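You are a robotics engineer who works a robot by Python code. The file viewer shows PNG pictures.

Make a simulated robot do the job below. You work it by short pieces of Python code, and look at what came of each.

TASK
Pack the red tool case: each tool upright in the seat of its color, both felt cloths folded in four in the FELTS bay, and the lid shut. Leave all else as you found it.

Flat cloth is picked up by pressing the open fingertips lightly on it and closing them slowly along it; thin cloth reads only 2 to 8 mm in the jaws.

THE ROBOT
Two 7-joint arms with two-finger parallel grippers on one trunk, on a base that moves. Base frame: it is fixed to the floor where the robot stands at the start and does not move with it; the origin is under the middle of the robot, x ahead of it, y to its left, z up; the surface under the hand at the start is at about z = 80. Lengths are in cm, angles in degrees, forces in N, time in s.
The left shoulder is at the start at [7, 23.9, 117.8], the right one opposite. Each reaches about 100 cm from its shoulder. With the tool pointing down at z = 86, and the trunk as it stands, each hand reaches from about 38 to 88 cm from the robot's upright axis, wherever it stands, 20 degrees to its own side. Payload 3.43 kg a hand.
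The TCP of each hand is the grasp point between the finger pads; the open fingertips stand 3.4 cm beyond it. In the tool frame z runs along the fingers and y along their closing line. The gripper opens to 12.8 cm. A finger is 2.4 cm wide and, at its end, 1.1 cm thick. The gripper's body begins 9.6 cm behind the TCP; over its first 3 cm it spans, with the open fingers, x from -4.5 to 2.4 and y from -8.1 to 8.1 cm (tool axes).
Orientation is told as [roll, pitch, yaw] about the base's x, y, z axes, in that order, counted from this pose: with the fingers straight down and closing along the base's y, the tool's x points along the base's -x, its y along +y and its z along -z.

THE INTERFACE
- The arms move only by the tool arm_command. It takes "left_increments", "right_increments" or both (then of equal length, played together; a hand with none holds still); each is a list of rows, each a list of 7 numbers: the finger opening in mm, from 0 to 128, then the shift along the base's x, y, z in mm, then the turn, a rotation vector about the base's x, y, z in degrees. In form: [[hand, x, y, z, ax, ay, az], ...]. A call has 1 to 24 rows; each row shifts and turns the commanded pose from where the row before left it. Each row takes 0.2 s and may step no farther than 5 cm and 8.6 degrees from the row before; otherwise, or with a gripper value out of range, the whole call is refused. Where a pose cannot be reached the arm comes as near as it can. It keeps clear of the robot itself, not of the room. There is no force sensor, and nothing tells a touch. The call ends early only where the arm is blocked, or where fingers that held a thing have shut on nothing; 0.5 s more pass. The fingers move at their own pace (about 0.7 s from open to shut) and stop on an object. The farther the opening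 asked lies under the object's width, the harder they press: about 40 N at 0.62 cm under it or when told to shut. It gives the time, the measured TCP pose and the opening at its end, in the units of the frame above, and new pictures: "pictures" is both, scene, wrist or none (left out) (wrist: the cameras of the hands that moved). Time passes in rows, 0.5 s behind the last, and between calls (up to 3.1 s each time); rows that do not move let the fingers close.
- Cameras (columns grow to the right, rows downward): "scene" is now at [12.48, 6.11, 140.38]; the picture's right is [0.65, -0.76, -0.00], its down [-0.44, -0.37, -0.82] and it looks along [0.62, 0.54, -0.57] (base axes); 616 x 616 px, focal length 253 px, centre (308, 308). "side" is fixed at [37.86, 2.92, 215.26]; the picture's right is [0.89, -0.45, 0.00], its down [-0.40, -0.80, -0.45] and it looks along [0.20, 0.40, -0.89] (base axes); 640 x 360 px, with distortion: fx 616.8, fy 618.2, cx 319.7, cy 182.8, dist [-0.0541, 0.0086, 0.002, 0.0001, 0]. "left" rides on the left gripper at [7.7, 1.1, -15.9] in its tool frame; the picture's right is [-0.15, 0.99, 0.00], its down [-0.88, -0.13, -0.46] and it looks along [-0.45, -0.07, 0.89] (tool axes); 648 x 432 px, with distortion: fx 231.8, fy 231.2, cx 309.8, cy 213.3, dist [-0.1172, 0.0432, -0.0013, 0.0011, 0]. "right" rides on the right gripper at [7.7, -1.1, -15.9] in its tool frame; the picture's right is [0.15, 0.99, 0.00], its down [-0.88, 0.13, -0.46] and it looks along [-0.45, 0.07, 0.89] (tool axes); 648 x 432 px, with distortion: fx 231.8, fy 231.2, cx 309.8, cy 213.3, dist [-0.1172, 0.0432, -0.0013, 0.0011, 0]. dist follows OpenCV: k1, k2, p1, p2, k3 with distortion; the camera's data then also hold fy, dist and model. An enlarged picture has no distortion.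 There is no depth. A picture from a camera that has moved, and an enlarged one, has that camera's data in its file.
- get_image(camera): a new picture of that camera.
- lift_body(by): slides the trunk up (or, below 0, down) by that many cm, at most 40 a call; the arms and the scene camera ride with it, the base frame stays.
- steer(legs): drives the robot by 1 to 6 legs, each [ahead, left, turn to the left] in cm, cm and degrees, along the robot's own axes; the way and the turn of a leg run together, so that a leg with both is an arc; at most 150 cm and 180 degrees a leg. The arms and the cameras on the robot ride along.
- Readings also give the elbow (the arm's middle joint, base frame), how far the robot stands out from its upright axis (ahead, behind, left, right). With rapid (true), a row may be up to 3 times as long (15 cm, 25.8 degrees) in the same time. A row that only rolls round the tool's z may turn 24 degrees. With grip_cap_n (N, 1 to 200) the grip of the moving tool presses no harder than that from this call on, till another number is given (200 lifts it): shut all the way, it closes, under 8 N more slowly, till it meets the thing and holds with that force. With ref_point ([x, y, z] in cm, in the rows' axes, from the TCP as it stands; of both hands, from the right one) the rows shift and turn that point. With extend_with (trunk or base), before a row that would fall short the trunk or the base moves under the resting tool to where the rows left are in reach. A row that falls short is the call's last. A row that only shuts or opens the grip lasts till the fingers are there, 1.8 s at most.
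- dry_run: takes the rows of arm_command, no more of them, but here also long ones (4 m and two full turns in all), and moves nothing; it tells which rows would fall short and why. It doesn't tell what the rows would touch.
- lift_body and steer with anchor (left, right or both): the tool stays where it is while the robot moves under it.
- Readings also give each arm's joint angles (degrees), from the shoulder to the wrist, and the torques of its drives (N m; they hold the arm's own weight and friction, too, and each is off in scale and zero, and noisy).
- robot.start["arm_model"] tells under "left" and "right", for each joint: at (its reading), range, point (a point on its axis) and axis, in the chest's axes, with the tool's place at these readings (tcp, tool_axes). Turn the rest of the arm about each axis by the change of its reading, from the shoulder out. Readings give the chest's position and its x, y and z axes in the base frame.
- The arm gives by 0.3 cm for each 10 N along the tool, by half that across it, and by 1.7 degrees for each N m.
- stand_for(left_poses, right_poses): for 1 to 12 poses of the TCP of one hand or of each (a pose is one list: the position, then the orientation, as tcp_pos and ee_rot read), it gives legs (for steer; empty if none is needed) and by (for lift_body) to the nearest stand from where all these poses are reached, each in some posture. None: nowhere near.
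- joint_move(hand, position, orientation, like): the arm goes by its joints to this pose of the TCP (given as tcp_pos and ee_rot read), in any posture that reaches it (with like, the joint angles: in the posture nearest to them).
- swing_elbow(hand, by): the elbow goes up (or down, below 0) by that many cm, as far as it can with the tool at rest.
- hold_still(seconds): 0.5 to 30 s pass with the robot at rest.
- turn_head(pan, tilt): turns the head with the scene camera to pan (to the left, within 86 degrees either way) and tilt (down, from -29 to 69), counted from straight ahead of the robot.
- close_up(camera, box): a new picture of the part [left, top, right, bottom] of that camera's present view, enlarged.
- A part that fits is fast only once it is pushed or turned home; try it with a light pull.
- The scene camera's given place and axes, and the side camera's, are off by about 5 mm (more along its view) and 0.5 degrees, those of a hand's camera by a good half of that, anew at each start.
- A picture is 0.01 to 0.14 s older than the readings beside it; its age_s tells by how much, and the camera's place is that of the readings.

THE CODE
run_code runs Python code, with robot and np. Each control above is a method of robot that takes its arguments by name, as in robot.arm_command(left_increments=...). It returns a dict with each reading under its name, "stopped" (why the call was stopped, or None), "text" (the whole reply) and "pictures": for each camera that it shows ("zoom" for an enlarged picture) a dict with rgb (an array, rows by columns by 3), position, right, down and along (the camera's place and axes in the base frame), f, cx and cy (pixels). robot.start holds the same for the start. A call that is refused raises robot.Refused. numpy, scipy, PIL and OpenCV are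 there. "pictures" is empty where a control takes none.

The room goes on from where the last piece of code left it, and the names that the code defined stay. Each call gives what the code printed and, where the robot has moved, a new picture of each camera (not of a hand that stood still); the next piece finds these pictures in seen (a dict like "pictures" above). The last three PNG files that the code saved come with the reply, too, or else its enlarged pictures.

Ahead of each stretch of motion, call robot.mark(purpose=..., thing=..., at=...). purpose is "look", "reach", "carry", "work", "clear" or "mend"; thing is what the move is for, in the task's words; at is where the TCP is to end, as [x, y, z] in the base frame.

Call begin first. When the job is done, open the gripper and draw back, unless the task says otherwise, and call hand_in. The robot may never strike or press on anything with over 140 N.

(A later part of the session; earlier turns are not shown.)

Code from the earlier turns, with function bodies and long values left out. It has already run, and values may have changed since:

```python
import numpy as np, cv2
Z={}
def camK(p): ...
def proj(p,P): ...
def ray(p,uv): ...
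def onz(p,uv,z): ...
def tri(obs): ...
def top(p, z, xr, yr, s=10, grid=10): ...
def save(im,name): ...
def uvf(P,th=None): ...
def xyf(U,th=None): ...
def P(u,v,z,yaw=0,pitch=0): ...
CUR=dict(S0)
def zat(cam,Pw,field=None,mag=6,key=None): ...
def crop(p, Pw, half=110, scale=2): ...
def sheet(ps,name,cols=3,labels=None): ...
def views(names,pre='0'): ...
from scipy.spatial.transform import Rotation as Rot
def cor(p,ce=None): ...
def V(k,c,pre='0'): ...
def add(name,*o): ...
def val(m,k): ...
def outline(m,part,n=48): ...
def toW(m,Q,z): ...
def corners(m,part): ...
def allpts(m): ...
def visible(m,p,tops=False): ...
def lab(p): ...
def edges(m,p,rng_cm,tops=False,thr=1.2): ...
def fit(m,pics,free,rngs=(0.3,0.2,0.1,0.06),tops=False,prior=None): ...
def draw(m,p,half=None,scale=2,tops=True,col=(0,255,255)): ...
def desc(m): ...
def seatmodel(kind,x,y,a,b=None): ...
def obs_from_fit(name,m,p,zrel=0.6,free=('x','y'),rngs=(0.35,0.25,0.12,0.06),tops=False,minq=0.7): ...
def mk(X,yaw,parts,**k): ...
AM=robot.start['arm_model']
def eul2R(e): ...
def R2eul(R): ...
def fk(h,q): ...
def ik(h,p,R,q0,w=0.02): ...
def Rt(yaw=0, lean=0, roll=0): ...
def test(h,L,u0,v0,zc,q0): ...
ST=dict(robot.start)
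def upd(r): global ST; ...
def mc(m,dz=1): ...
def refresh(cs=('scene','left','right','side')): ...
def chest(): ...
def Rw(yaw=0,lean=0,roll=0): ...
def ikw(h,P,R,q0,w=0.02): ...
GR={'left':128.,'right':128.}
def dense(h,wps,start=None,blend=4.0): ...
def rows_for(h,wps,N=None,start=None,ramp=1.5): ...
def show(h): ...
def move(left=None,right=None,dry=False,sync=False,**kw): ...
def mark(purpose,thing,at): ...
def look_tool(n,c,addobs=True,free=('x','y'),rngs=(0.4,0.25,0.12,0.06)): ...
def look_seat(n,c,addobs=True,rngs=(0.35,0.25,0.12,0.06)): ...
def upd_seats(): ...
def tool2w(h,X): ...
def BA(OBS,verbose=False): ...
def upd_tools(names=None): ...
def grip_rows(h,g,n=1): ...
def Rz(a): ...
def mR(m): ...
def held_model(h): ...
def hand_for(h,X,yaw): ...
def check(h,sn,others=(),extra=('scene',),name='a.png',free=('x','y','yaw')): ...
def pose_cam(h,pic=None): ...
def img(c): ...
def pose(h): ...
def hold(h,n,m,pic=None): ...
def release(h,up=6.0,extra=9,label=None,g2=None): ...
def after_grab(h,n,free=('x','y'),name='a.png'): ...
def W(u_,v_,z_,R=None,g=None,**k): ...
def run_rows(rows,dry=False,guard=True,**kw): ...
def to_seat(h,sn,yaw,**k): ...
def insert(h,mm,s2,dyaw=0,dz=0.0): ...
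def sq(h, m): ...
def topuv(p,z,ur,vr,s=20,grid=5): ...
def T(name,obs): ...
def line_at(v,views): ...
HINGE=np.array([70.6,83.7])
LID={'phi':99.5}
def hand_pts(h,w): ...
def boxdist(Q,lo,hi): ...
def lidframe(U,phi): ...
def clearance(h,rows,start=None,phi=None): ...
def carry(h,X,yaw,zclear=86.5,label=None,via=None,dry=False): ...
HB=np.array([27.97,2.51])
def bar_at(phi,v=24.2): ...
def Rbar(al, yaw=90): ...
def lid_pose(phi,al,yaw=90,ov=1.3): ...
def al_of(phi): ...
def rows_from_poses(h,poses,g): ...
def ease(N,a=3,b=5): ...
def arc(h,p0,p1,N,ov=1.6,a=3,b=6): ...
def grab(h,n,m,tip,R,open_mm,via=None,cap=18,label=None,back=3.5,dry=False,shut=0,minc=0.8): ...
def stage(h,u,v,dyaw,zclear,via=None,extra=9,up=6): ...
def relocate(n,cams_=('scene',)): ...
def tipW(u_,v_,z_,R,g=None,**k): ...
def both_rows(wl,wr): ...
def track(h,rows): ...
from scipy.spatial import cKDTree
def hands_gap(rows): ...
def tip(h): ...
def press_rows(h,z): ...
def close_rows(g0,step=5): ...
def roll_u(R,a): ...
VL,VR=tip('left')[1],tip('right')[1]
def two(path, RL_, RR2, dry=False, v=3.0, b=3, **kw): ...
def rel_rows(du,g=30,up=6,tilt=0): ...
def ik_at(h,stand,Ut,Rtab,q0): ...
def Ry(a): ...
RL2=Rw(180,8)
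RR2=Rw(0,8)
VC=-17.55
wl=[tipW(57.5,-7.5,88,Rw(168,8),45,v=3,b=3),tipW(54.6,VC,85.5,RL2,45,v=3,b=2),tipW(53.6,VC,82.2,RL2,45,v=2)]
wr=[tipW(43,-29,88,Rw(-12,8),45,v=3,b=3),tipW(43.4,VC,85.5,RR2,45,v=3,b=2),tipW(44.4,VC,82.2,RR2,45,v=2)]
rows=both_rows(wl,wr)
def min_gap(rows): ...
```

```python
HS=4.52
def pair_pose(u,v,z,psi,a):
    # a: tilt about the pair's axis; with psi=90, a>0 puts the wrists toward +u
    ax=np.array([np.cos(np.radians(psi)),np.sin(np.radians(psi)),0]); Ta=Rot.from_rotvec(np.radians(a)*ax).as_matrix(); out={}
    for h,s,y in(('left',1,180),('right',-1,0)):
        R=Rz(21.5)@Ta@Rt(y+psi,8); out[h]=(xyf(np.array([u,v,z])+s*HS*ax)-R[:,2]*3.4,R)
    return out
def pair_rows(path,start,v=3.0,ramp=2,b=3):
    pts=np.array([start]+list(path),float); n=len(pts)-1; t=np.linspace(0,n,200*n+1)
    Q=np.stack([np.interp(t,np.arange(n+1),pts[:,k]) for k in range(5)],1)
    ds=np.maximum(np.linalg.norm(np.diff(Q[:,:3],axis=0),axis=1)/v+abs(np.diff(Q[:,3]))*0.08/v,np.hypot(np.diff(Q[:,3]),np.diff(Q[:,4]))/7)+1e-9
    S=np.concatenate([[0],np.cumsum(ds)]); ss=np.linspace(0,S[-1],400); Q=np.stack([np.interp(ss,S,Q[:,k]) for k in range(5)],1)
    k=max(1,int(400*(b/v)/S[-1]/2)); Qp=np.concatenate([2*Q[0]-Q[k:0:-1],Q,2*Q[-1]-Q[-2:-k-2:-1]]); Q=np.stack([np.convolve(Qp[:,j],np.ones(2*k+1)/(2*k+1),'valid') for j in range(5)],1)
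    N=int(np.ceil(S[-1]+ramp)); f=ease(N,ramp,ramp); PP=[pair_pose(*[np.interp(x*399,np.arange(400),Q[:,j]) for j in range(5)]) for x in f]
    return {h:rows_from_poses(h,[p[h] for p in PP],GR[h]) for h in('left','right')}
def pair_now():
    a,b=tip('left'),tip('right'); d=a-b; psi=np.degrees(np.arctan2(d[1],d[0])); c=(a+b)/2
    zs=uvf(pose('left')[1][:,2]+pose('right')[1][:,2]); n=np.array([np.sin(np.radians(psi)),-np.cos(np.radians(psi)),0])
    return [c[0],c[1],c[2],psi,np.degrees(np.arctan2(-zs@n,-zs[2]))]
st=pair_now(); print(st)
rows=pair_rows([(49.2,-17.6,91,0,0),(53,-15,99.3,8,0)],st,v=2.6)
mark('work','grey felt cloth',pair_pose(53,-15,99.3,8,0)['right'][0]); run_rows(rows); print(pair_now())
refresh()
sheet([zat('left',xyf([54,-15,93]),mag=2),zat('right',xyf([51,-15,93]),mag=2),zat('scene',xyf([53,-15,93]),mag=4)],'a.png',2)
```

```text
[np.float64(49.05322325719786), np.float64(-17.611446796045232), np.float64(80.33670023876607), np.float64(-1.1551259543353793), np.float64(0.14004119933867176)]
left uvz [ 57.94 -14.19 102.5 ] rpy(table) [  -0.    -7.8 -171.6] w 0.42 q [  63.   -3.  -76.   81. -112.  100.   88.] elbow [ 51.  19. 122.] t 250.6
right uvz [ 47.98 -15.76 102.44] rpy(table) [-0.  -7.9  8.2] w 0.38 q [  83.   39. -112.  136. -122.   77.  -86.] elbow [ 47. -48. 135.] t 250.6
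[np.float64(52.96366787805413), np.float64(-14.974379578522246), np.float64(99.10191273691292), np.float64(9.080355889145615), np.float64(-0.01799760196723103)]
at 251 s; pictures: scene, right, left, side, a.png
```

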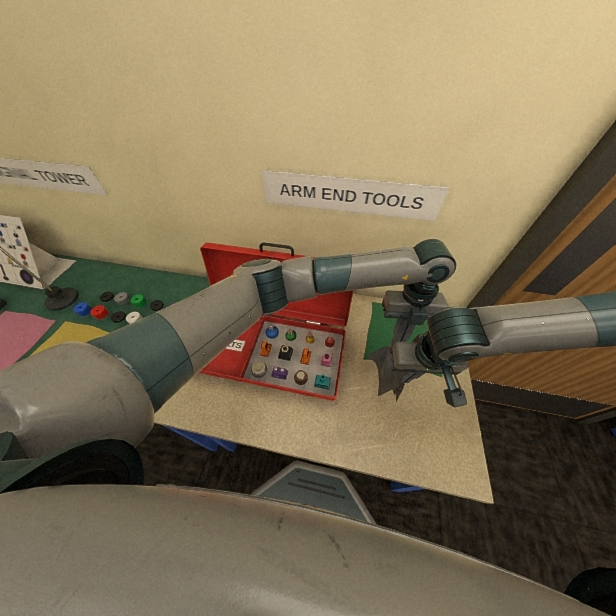

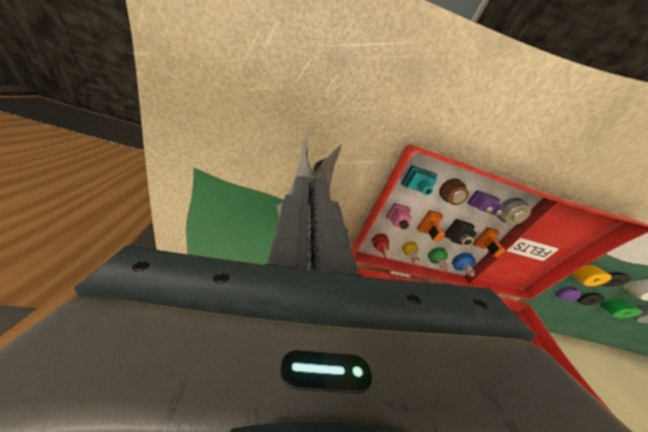

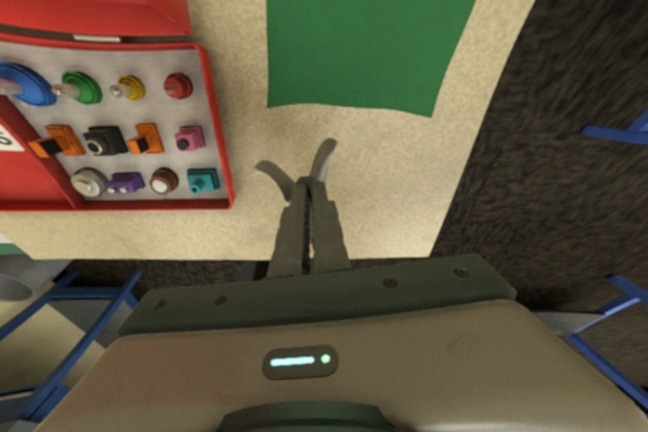

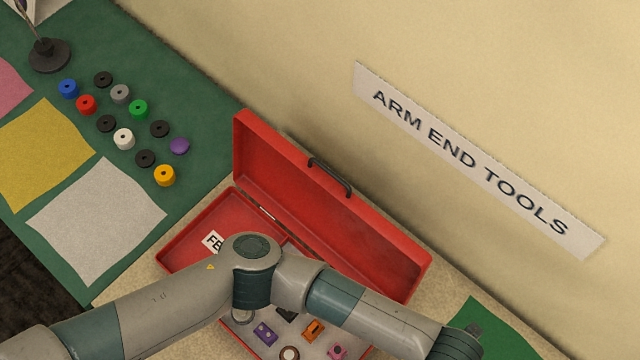

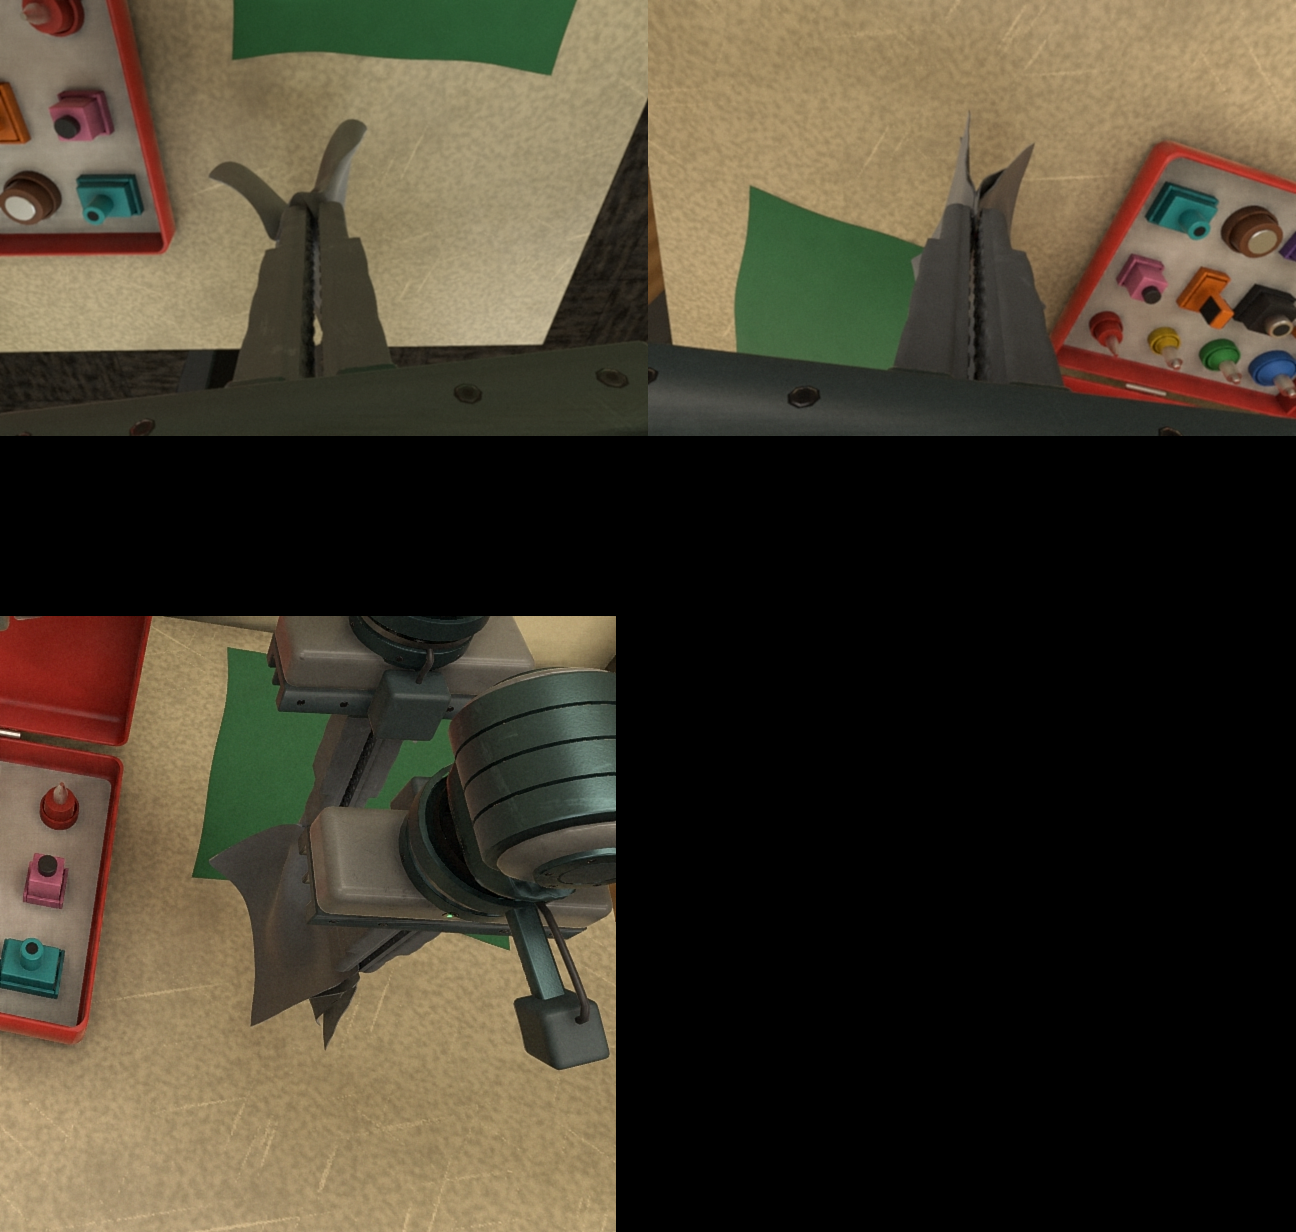

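```python
def eval_stand(st,path,verbose=False):
    worst=0
    for h,s,y in(('left',1,180),('right',-1,0)):
        q=np.array(ST[h+'_joint angles'],float); q[6]+=(90-st[2]-8)*(1 if h=='left' else -1); out=''
        for u,v,z,a in path:
            q,e,pts=ik_at(h,st,(u,v+s*HS,z),Ry(a)@Rt(y+90,8),q); out+=' | %.1f %s'%(e,q.round(0).astype(int))
        if verbose: print('  ',h,out)
bp=[(41,38.7,98,0),(41,38.7,92.2,0),(54,38.7,86.5,6),(61.3,38.7,81.8,10)]
for st in[(8,10,30,140.8),(9,12,35,140.8),(10,14,35,140.8),(10,12,40,140.8),(8,16,35,140.8),(11,15,40,140.8)]:
    print(st); eval_stand(st,bp,True)
```

```text
(8, 10, 30, 140.8)
   left  | 0.0 [  53   37  -71  121 -112   94  137] | 0.0 [  49   37  -74  116 -117   89  134] | 0.0 [  54   19  -75   81 -114   88  119] | 0.0 [  56    3  -75   47 -113   84  102]
   right  | 0.0 [  77   13 -105  122 -117   77 -127] | 0.0 [  72   13 -108  117 -123   74 -129] | 0.0 [  69   22 -106   97 -110   61 -159] | 2.1 [  79   16 -128   83  -90   39 -170]
(9, 12, 35, 140.8)
   left  | 0.0 [  54   30  -73  120 -113   97  138] | 0.0 [  49   30  -76  115 -119   92  134] | 0.0 [  54   12  -76   79 -115   89  118] | 0.0 [  56   -4  -77   43 -114   84  101]
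   right  | 0.0 [  76   19 -106  129 -120   78 -121] | 0.0 [  71   19 -110  124 -126   75 -122] | 0.0 [  70   30 -109  105 -114   58 -152] | 0.5 [  80   24 -130   88  -90   36 -170]
(10, 14, 35, 140.8)
   left  | 0.0 [  53   29  -73  123 -114   98  141] | 0.0 [  49   29  -77  118 -120   93  137] | 0.0 [  53   12  -77   82 -116   90  122] | 0.0 [  55   -3  -77   49 -115   85  106]
   right  | 0.0 [  76   20 -107  133 -122   80 -118] | 0.0 [  70   20 -111  127 -129   77 -120] | 0.0 [  70   31 -110  109 -116   58 -150] | 0.0 [  75   29 -121   91  -97   43 -170]
(10, 12, 40, 140.8)
   left  | 0.0 [  54   25  -73  118 -113   98  135] | 0.0 [  50   26  -77  113 -119   93  131] | 0.0 [  54    7  -78   76 -116   90  116] | 0.0 [  57  -10  -77   37 -115   84   97]
   right  | 0.0 [  76   22 -107  133 -122   79 -115] | 0.0 [  71   22 -111  128 -129   76 -117] | 0.0 [  71   35 -111  110 -117   57 -146] | 0.0 [  67   36 -109   93 -103   50 -169]
(8, 16, 35, 140.8)
   left  | 0.0 [  53   25  -74  120 -114   98  142] | 0.0 [  49   25  -77  115 -120   93  138] | 0.0 [  53    9  -77   78 -116   89  121] | 0.0 [  56   -8  -77   41 -115   84  103]
   right  | 0.0 [  76   24 -108  134 -122   79 -120] | 0.0 [  71   24 -112  129 -129   76 -122] | 0.0 [  71   35 -111  109 -115   57 -153] | 0.6 [  83   27 -136   92  -90   32 -170]
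(11, 15, 40, 140.8)
   left  | 0.0 [  53   23  -75  121 -115   99  140] | 0.0 [  49   24  -78  116 -120   94  136] | 0.0 [  53    7  -78   80 -117   90  120] | 0.0 [  55   -9  -78   45 -116   85  103]
   right  | 0.0 [  75   24 -108  138 -125   82 -111] | 0.0 [  70   24 -112  132 -132   78 -114] | 0.0 [  71   37 -113  114 -120   57 -143] | 0.0 [  68   39 -112   98 -106   48 -166]
at 251 s; pictures: none, as the robot has not moved
```

```python
def steer_to(u,v,hd):
    x,y,h0=ST['robot x, y, heading']; D=Rz(-h0)[:2,:2]@(xyf([u,v,0])[:2]-[x,y]); th=hd+21.5-h0
    L=Rz(-th/2)[:2,:2]@D/np.sinc(np.radians(th/2)/np.pi); print('leg',L,th)
    r=upd(robot.steer(legs=[[float(L[0]),float(L[1]),float(th)]])); x,y,h0=ST['robot x, y, heading']; print('now',uvf([x,y,0])[:2],h0-21.5); return r
bp=[(41.5,38.7,97,0),(41.5,38.7,91.5,0),(54,38.7,86.5,3),(61,38.7,81.8,7)]
eval_stand((11,13.5,40,140.8),bp,True)
mark('carry','grey felt cloth',pair_pose(57,32,99.3,48,0)['right'][0])
steer_to(11,13.5,40); print(pair_now(),ST['left_gripper_width'],ST['right_gripper_width'])
```

```text
left  | 0.0 [  53   25  -75  119 -115   98  137] | 0.0 [  49   25  -78  114 -120   93  133] | 0.0 [  52    9  -78   83 -119   88  120] | 0.0 [  54   -5  -78   51 -117   83  105]
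   right  | 0.0 [  75   23 -108  134 -125   80 -114] | 0.0 [  70   23 -112  129 -131   77 -115] | 0.0 [  71   35 -114  114 -123   59 -139] | 0.0 [  69   37 -113   98 -111   49 -160]
leg [ 9.41 10.78] 39.9
now [10.75 13.54] 39.3
[np.float64(57.162543408964424), np.float64(31.503770021434374), np.float64(99.07289519703025), np.float64(47.71479992712761), np.float64(0.19030521760310393)] 0.19 0.38
at 254 s; pictures: scene, right, left, side
```

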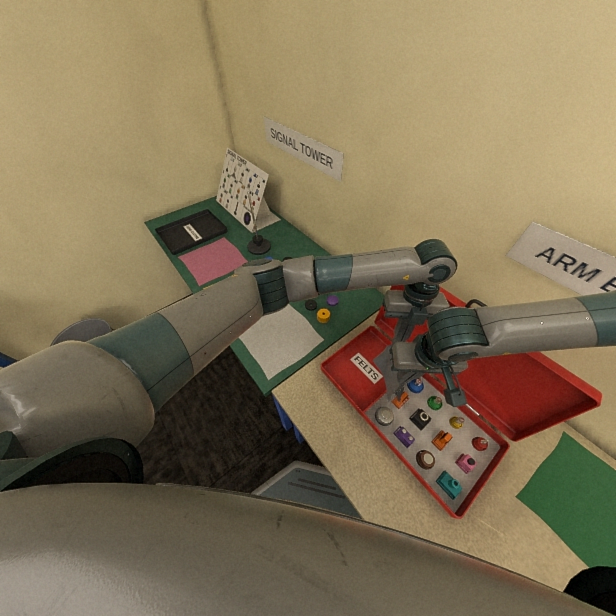

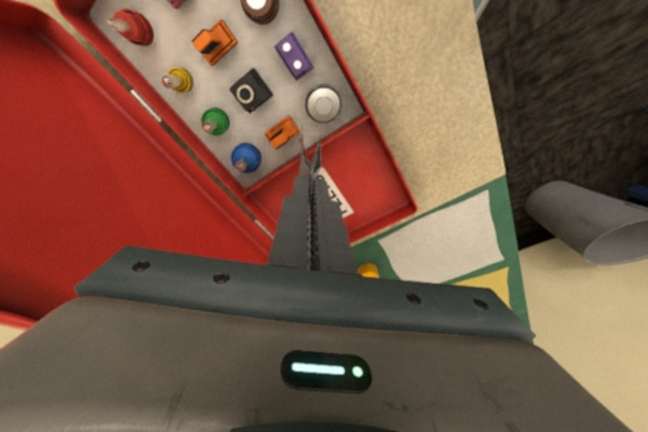

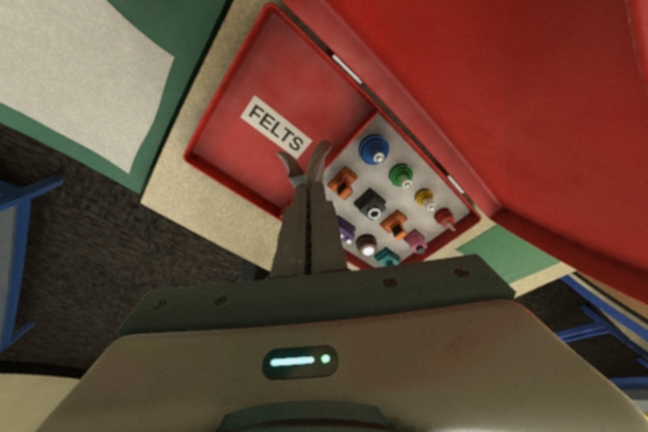

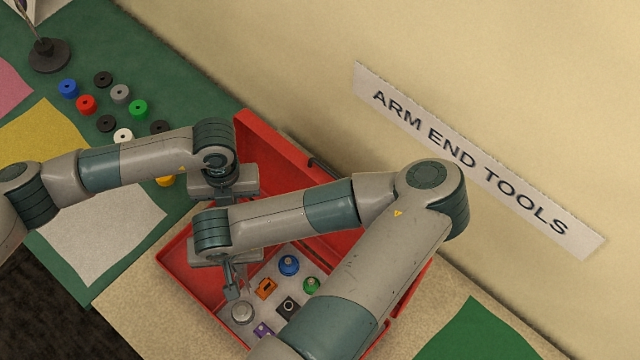

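```python
refresh(); a,b=tip('left'),tip('right')
sheet([zat('left',xyf(a-[0,0,2]),mag=4),zat('right',xyf(b-[0,0,2]),mag=4),zat('scene',xyf((a+b)/2-[0,0,5]),mag=6)],'a.png',2)
st=pair_now()
rows=pair_rows([(43,38.7,98.5,86,0),(41.5,38.7,91.5,90,0)],st,v=3.0); hands_gap(rows); clearance('left',rows['left']); run_rows(rows,dry=True)
```

```text
gap between hands [3.7 3.7 3.7 3.7 3.7 3.7 3.7 3.7 3.7 3.7 3.7]
min clearance: lid 6.9 (row 0) wall 20.9 lowest z 91.3
dry 11 rows: every row is in reach
at 255 s; pictures: scene, side, a.png
```

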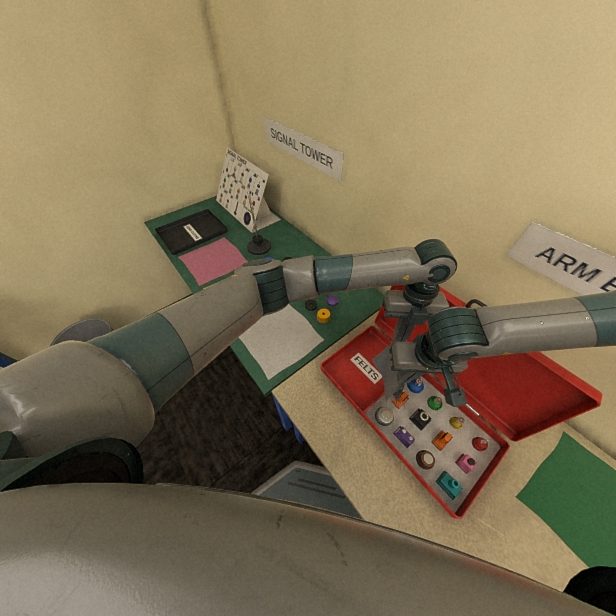

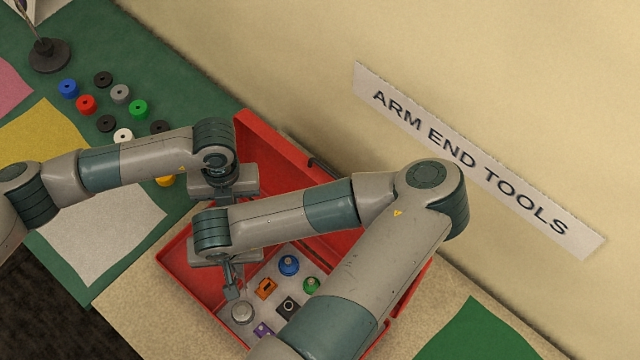

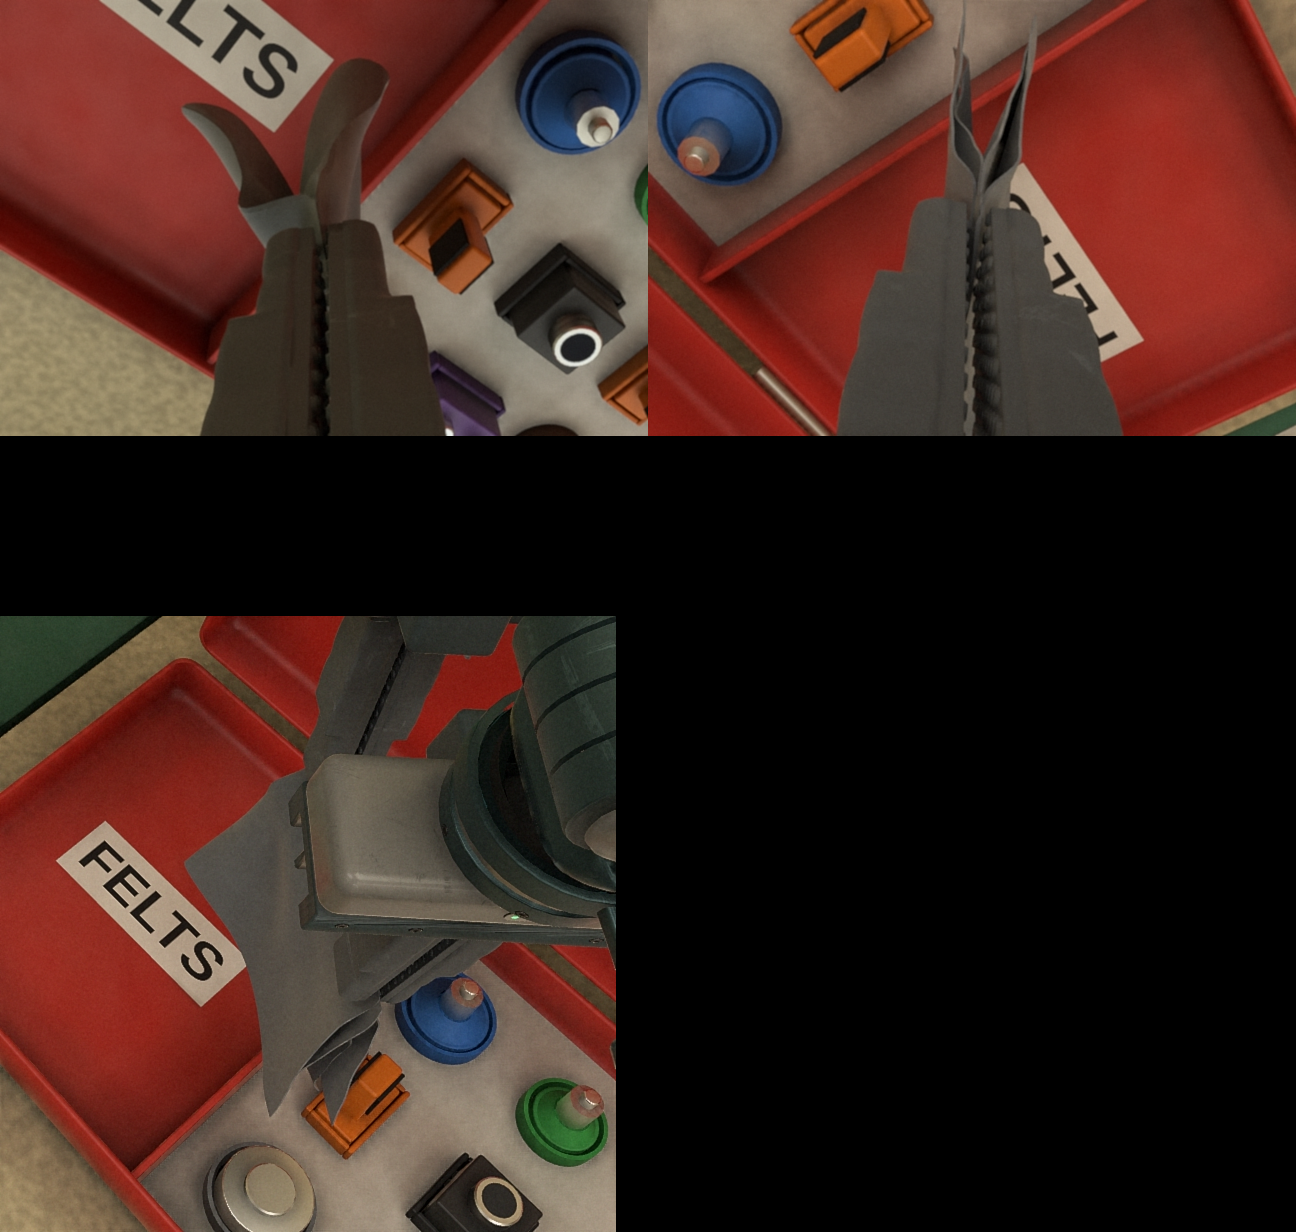

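```python
path=[(43,38.7,98.5,86,0),(40.5,38.7,92.5,90,0),(49.5,38.7,90.8,90,0),(55.5,38.7,86.3,90,3),(61.2,38.7,81.9,90,7)]
rows=pair_rows(path,pair_now(),v=2.8,ramp=2); print(len(rows['left'])); clearance('left',[[4]+r[1:] for r in rows['left']]); clearance('right',[[4]+r[1:] for r in rows['right']])
mark('carry','grey felt cloth',pair_pose(*path[-1])['right'][0]); run_rows(rows); print(pair_now())
refresh(); c=xyf([55,39,81])
sheet([zat('left',c,mag=2),zat('right',c,mag=2),zat('scene',c,mag=6),zat('side',c,mag=4)],'a.png',2)
```

```text
20
min clearance: lid 1.4 (row 19) wall 19.8 lowest z 81.5
min clearance: lid 1.4 (row 19) wall 19.8 lowest z 81.5
left uvz [61.48 43.69 85.28] rpy(table) [ -7.   -8.1 -89.2] w 0.19 q [  55.   -3.  -80.   55. -116.   83.  107.] elbow [ 32.  55. 117.] t 259.4
right uvz [61.57 33.71 85.19] rpy(table) [ 7.3 -8.2 89. ] w 0.38 q [  77.   33. -125.   99. -108.   41. -156.] elbow [ 73.   6. 130.] t 259.4
[np.float64(61.113609761152375), np.float64(38.70510986938936), np.float64(81.89613723067005), np.float64(90.4829763887427), np.float64(7.083489155415595)]
at 259 s; pictures: scene, right, left, side, a.png
```

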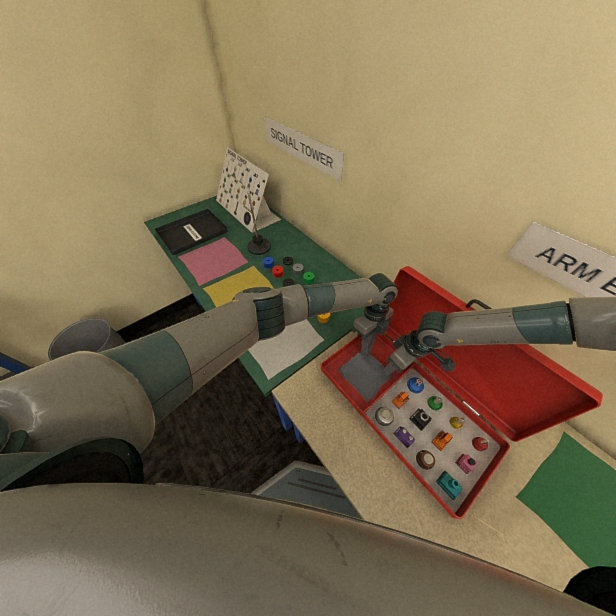

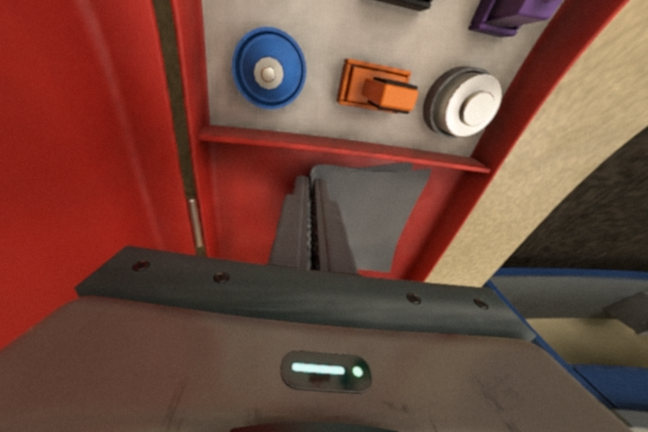

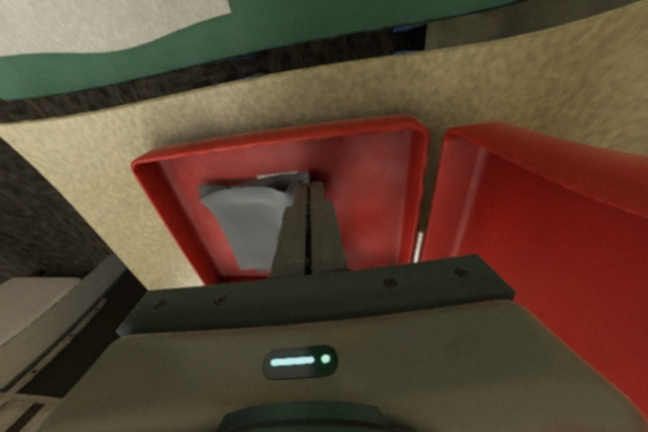

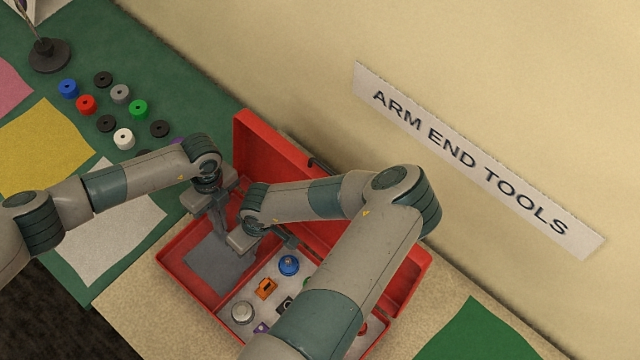

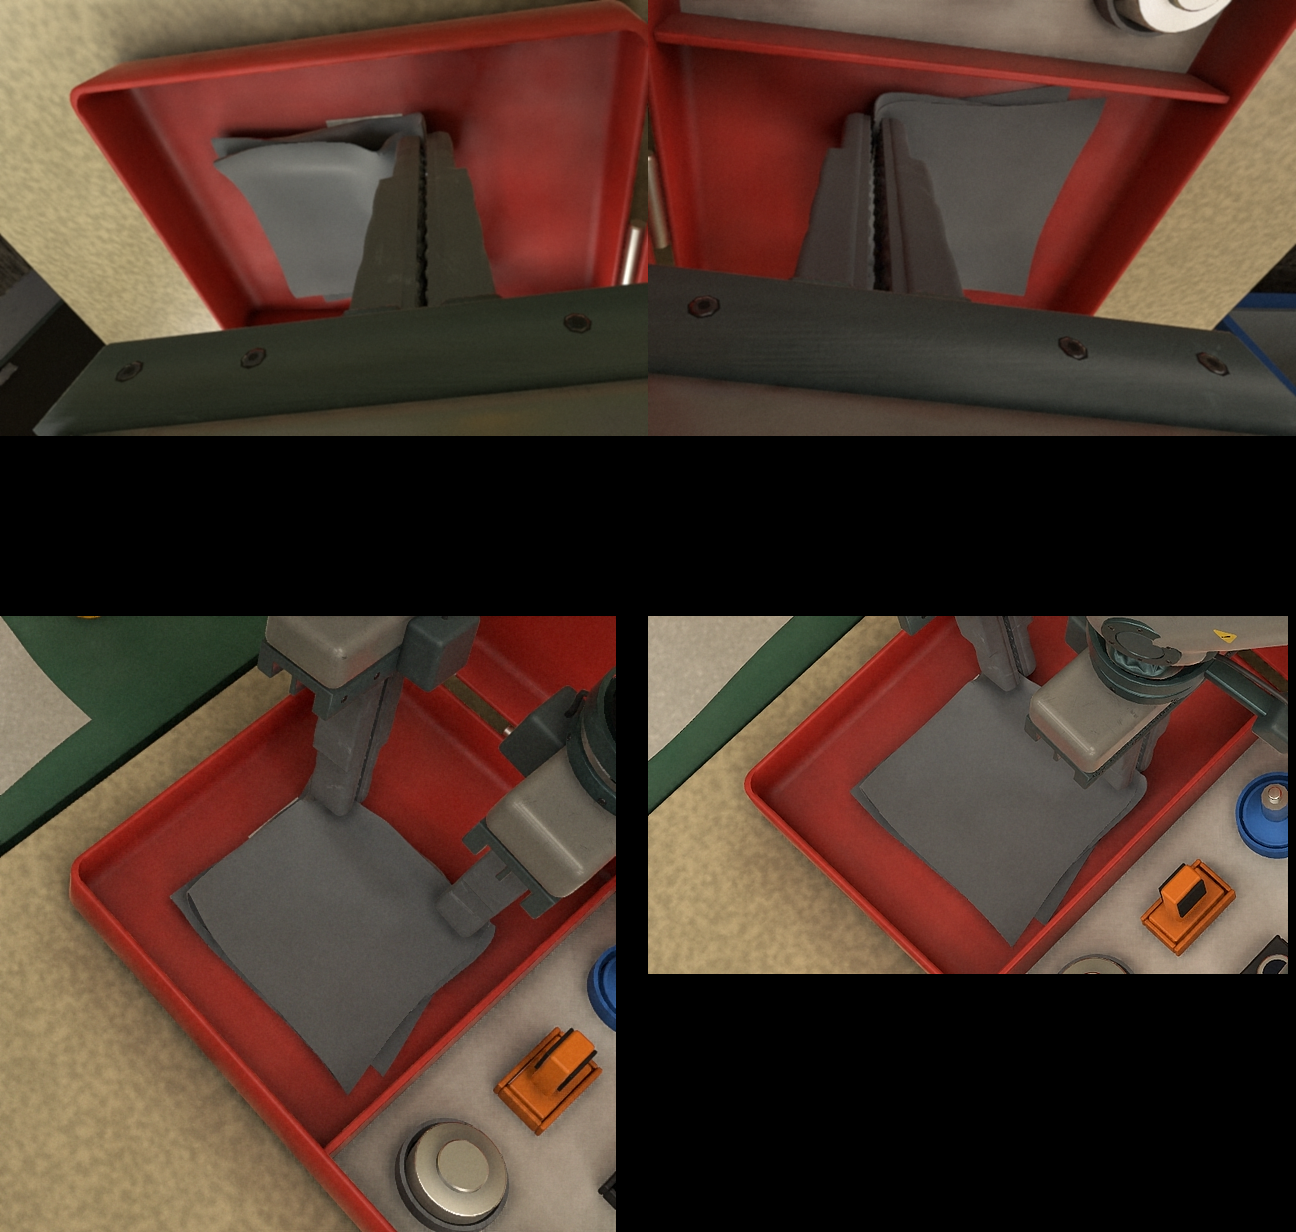

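```python
def rel_rows(du,g=30,up=6,tilt=0):
    f=xyf([du,0,0]); ax=xyf([0,1.,0])*tilt
    seq=[(g*0.5,0.15,0.2,0.1),(g,0.35,0.3,0.3),(g,0.35,0.6,0.3),(g,0.15,1.2,0.3),(g,0,(up-2.3)*0.6,0),(g,0,(up-2.3)*0.4,0)]
    return [[gg,*(f[:2]*a*10),z*10,*(ax*t)] for gg,a,z,t in seq]
rows={h:rel_rows(1.3,up=8,tilt=-7) for h in('left','right')}; clearance('left',rows['left']); clearance('right',rows['right'])
mark('clear','grey felt cloth',pose('right')[0]+[1,0.4,8]); run_rows(rows)
refresh(); c=xyf([56,39,81]); q=zat('scene',c,mag=6); q2=zat('side',c,mag=4)
sheet([zat('left',c,mag=2.5),zat('right',c,mag=2.5),topuv(q,81,(44,71),(27,51),22),topuv(q2,81,(44,71),(27,51),22)],'a.png',2)
```

```text
min clearance: lid 1.4 (row 1) wall 19.9 lowest z 81.7
min clearance: lid 1.3 (row 1) wall 19.8 lowest z 81.6
left uvz [62.85 43.68 93.28] rpy(table) [ -0.   -7.9 -90.1] w 2.98 q [  59.    2.  -78.   71. -116.   86.  116.] elbow [ 31.  59. 119.] t 261.1
right uvz [62.91 33.71 93.25] rpy(table) [ 0.2 -8.  90. ] w 2.96 q [  86.   36. -125.  110. -114.   50. -146.] elbow [ 74.   5. 136.] t 261.1
at 261 s; pictures: scene, right, left, side, a.png
```

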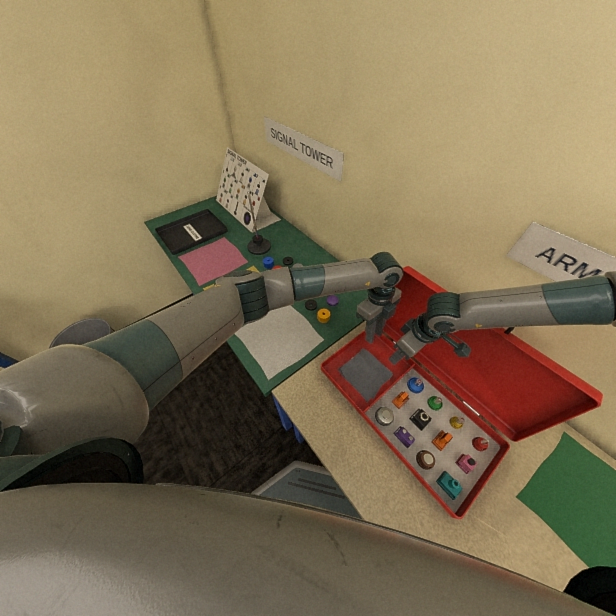

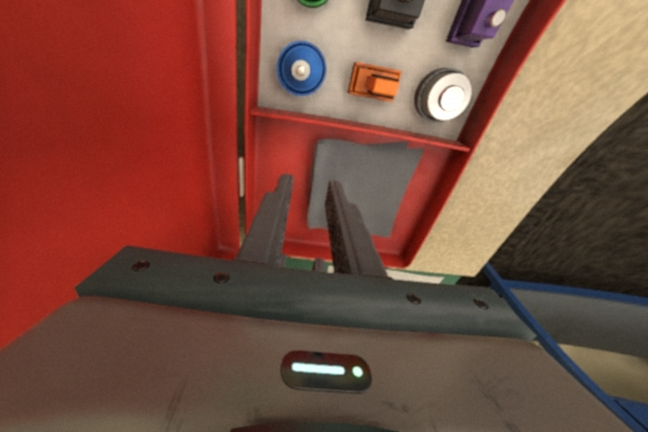

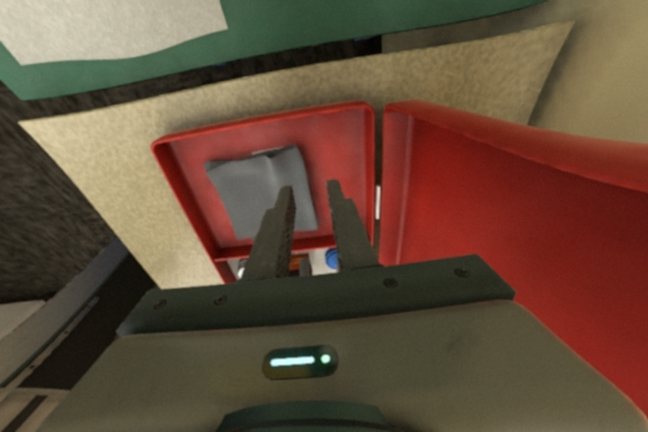

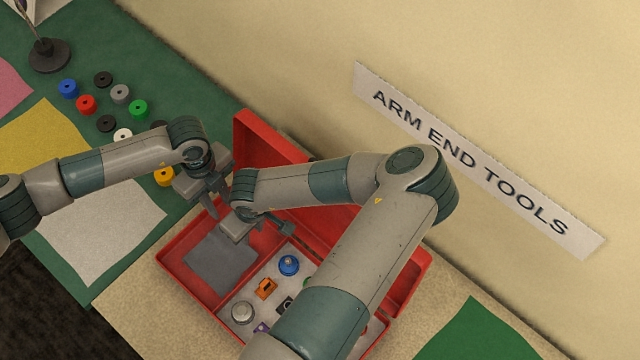

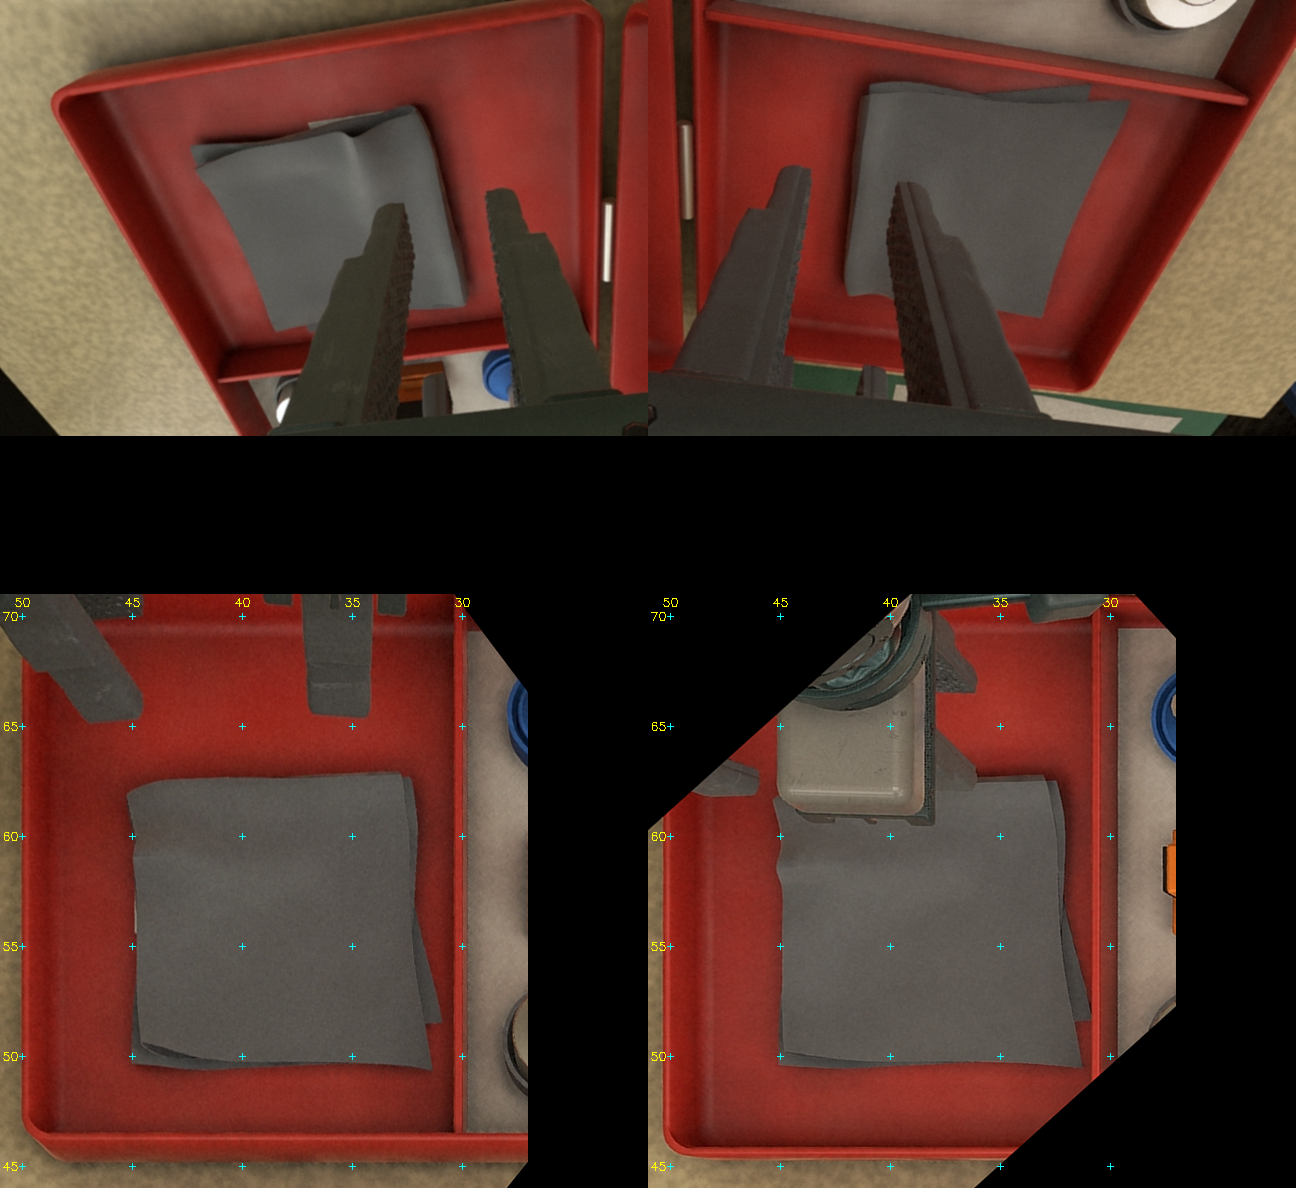

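```python
print(ST.keys()); print(HS,VL,VR,HINGE,HB,LID)
s1=img('scene'); s2=img('side')
sheet([s1['rgb'],s2['rgb']],'a.png',2)
```

```text
dict_keys(['stopped', 'text', 't', 'left_tcp_pos', 'left_ee_rot', 'left_gripper_width', 'left_joint angles', 'left_joint torques', 'left_elbow', 'right_tcp_pos', 'right_ee_rot', 'right_gripper_width', 'right_joint angles', 'right_joint torques', 'right_elbow', 'trunk travel left (down, up)', 'robot x, y, heading', 'stands out', 'chest position', 'chest axes', 'head pan, tilt', 'pictures', 'arm_model', "left joints allow a turn about the tool's z of", "right joints allow a turn about the tool's z of", 'stopped in row 16 (right hand)'])
4.52 -9.872878371351863 -32.21962348764082 [70.6 83.7] [27.97  2.51] {'phi': 99.3}
at 261 s; pictures: a.png
```

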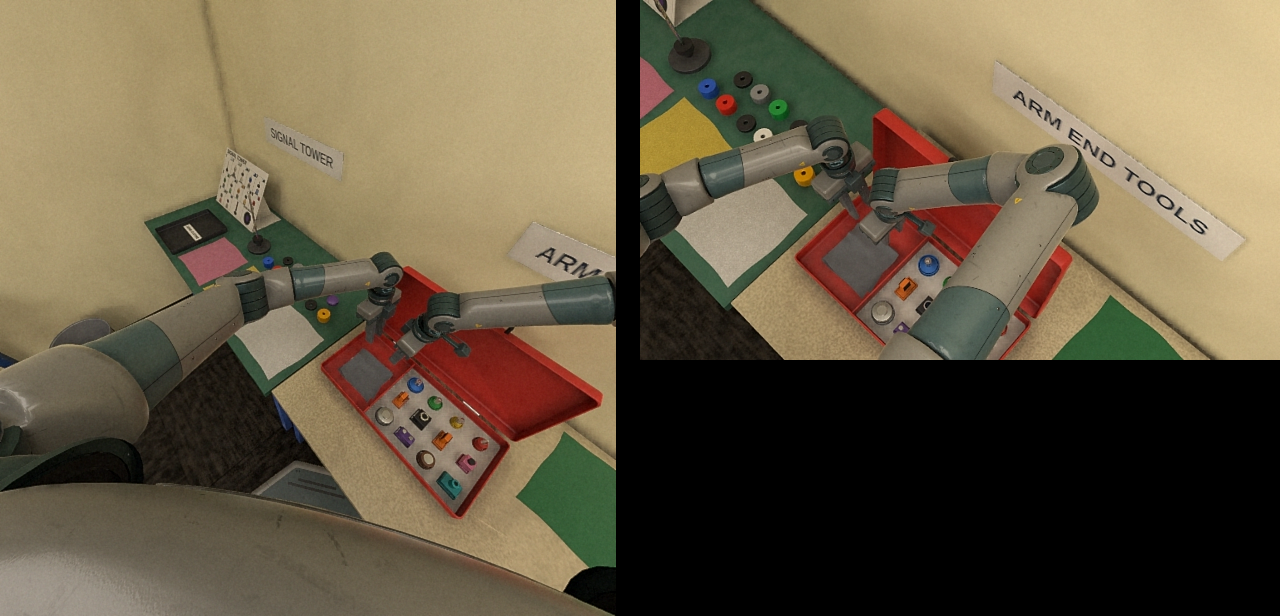

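```python
print({k:ST[k] for k in ['robot x, y, heading','stands out','chest position','chest axes','trunk travel left (down, up)','left_joint angles','right_joint angles']})
print(AM['left']['range'],AM['right']['range'])
a=topuv(s1,80.1,(40,95),(-45,10),12); b=topuv(s2,80.1,(40,95),(-45,10),12)
sheet([a,b],'a.png',2)
print([k for k in Z.keys()])
```

```text
{'robot x, y, heading': [5.05, 16.54, 60.8], 'stands out': [69.0, 30.0, 30.0, 55.0], 'chest position': [5.61, 17.13, 140.81], 'chest axes': [[0.4873, 0.8732, -0.0046], [-0.8732, 0.4873, 0.0012], [0.0033, 0.0034, 1.0]], 'trunk travel left (down, up)': [-88.9, 5.1], 'left_joint angles': [58.8, 2.3, -77.5, 70.8, -116.0, 85.6, 115.5], 'right_joint angles': [85.5, 35.5, -124.6, 110.0, -114.1, 50.0, -146.2]}
[[-66.0, 170.0], [-23.0, 147.0], [-147.0, 147.0], [2.0, 144.0], [-164.0, 164.0], [-115.0, 115.0], [-172.0, 172.0]] [[-66.0, 170.0], [-23.0, 147.0], [-147.0, 147.0], [2.0, 144.0], [-164.0, 164.0], [-115.0, 115.0], [-172.0, 172.0]]
['seats_s', 'seats_r', 'seats_l', 'side_l', 'side_r', 'side_lid', 'gap_s', 'gap_r', 'gap_l', 't1_s', 't2_s', 't3_l', 'lid_s', 'lid_side', 'lid_side2', 'base_l', 'base_r', 'base_s', '0_pink_scene', '0_pink_right', '0_pink_left', '0_silver_scene', '0_silver_right', '0_silver_left', '0_purple_scene', '0_purple_right', '0_purple_left', '0_yellow_scene', '0_yellow_right', '0_yellow_left', '0_red_scene', '0_red_right', '0_red_side', '0_teal_scene', '0_teal_right', '0_teal_side', '0_brown_left', '0_brown_side', '0_orange_left', '0_orange_side', '0_seat_teal_scene', '0_seat_teal_right', '0_seat_teal_left', '0_seat_brown_scene', '0_seat_brown_right', '0_seat_brown_left', '0_seat_purple_scene', '0_seat_purple_right', '0_seat_purple_left', '0_seat_grey_scene', '0_seat_grey_right', '0_seat_grey_left', '0_seat_pink_scene',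 '0_seat_pink_right', '0_seat_pink_left', '0_seat_orangeR_scene', '0_seat_orangeR_right', '0_seat_orangeR_left', '0_seat_black_scene', '0_seat_black_right', '0_seat_black_left', '0_seat_orangeL_scene', '0_seat_orangeL_right', '0_seat_orangeL_left', '0_seat_red_scene', '0_seat_red_right', '0_seat_red_left', '0_seat_yellow_scene', '0_seat_yellow_right', '0_seat_yellow_left', '0_seat_green_scene', '0_seat_green_right', '0_seat_green_left', '0_seat_blue_scene', '0_seat_blue_right', '0_seat_blue_left', '0_seat_red_side', '0_seat_yellow_side', '0_seat_pink_side', '0_seat_orangeR_side', '1_seat_blue_scene', '1_seat_green_scene', '1_seat_yellow_scene', '1_seat_red_scene', '1_seat_orangeL_scene', '1_seat_black_scene', '1_seat_orangeR_scene', '1_seat_pink_scene', '1_seat_grey_scene', '1_seat_purple_scene', '1_seat_brown_scene', '1_seat_teal_scene', '1_seat_blue_right', '1_seat_green_right', '1_seat_yellow_right', '1_seat_red_right', '1_seat_orangeL_right', '1_seat_black_right', '1_seat_orangeR_right', '1_seat_pink_right', '1_seat_grey_right', '1_seat_purple_right', '1_seat_brown_right', '1_seat_teal_right', '1_seat_green_left', '1_seat_yellow_left', '1_seat_red_left', '1_seat_orangeL_left', '1_seat_black_left', '1_seat_orangeR_left', '1_seat_pink_left', '1_seat_grey_left', '1_seat_purple_left', '1_seat_brown_left', '1_seat_teal_left', '1_seat_blue_side', '1_seat_orangeL_side', '1_seat_grey_side', '1_seat_purple_side', '1_seat_orangeR_side', '1_seat_pink_side', '1_seat_red_side', '1_pink_scene', '1_pink_right', '1_pink_left', '1_silver_scene', '1_silver_right', '1_silver_left', '1_purple_scene', '1_purple_right', '1_purple_left', '1_yellow_scene', '1_yellow_right', '1_red_scene', '1_red_right', '1_brown_scene', '1_brown_right', '1_brown_left', '1_brown_side', '1_orange_scene', '1_orange_right',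 '1_orange_left', 'h_scene', 'h_right', 'h_side', 'felt_gray0', 'felt_green0', 'blue0', 'g1']
at 261 s; pictures: a.png
```

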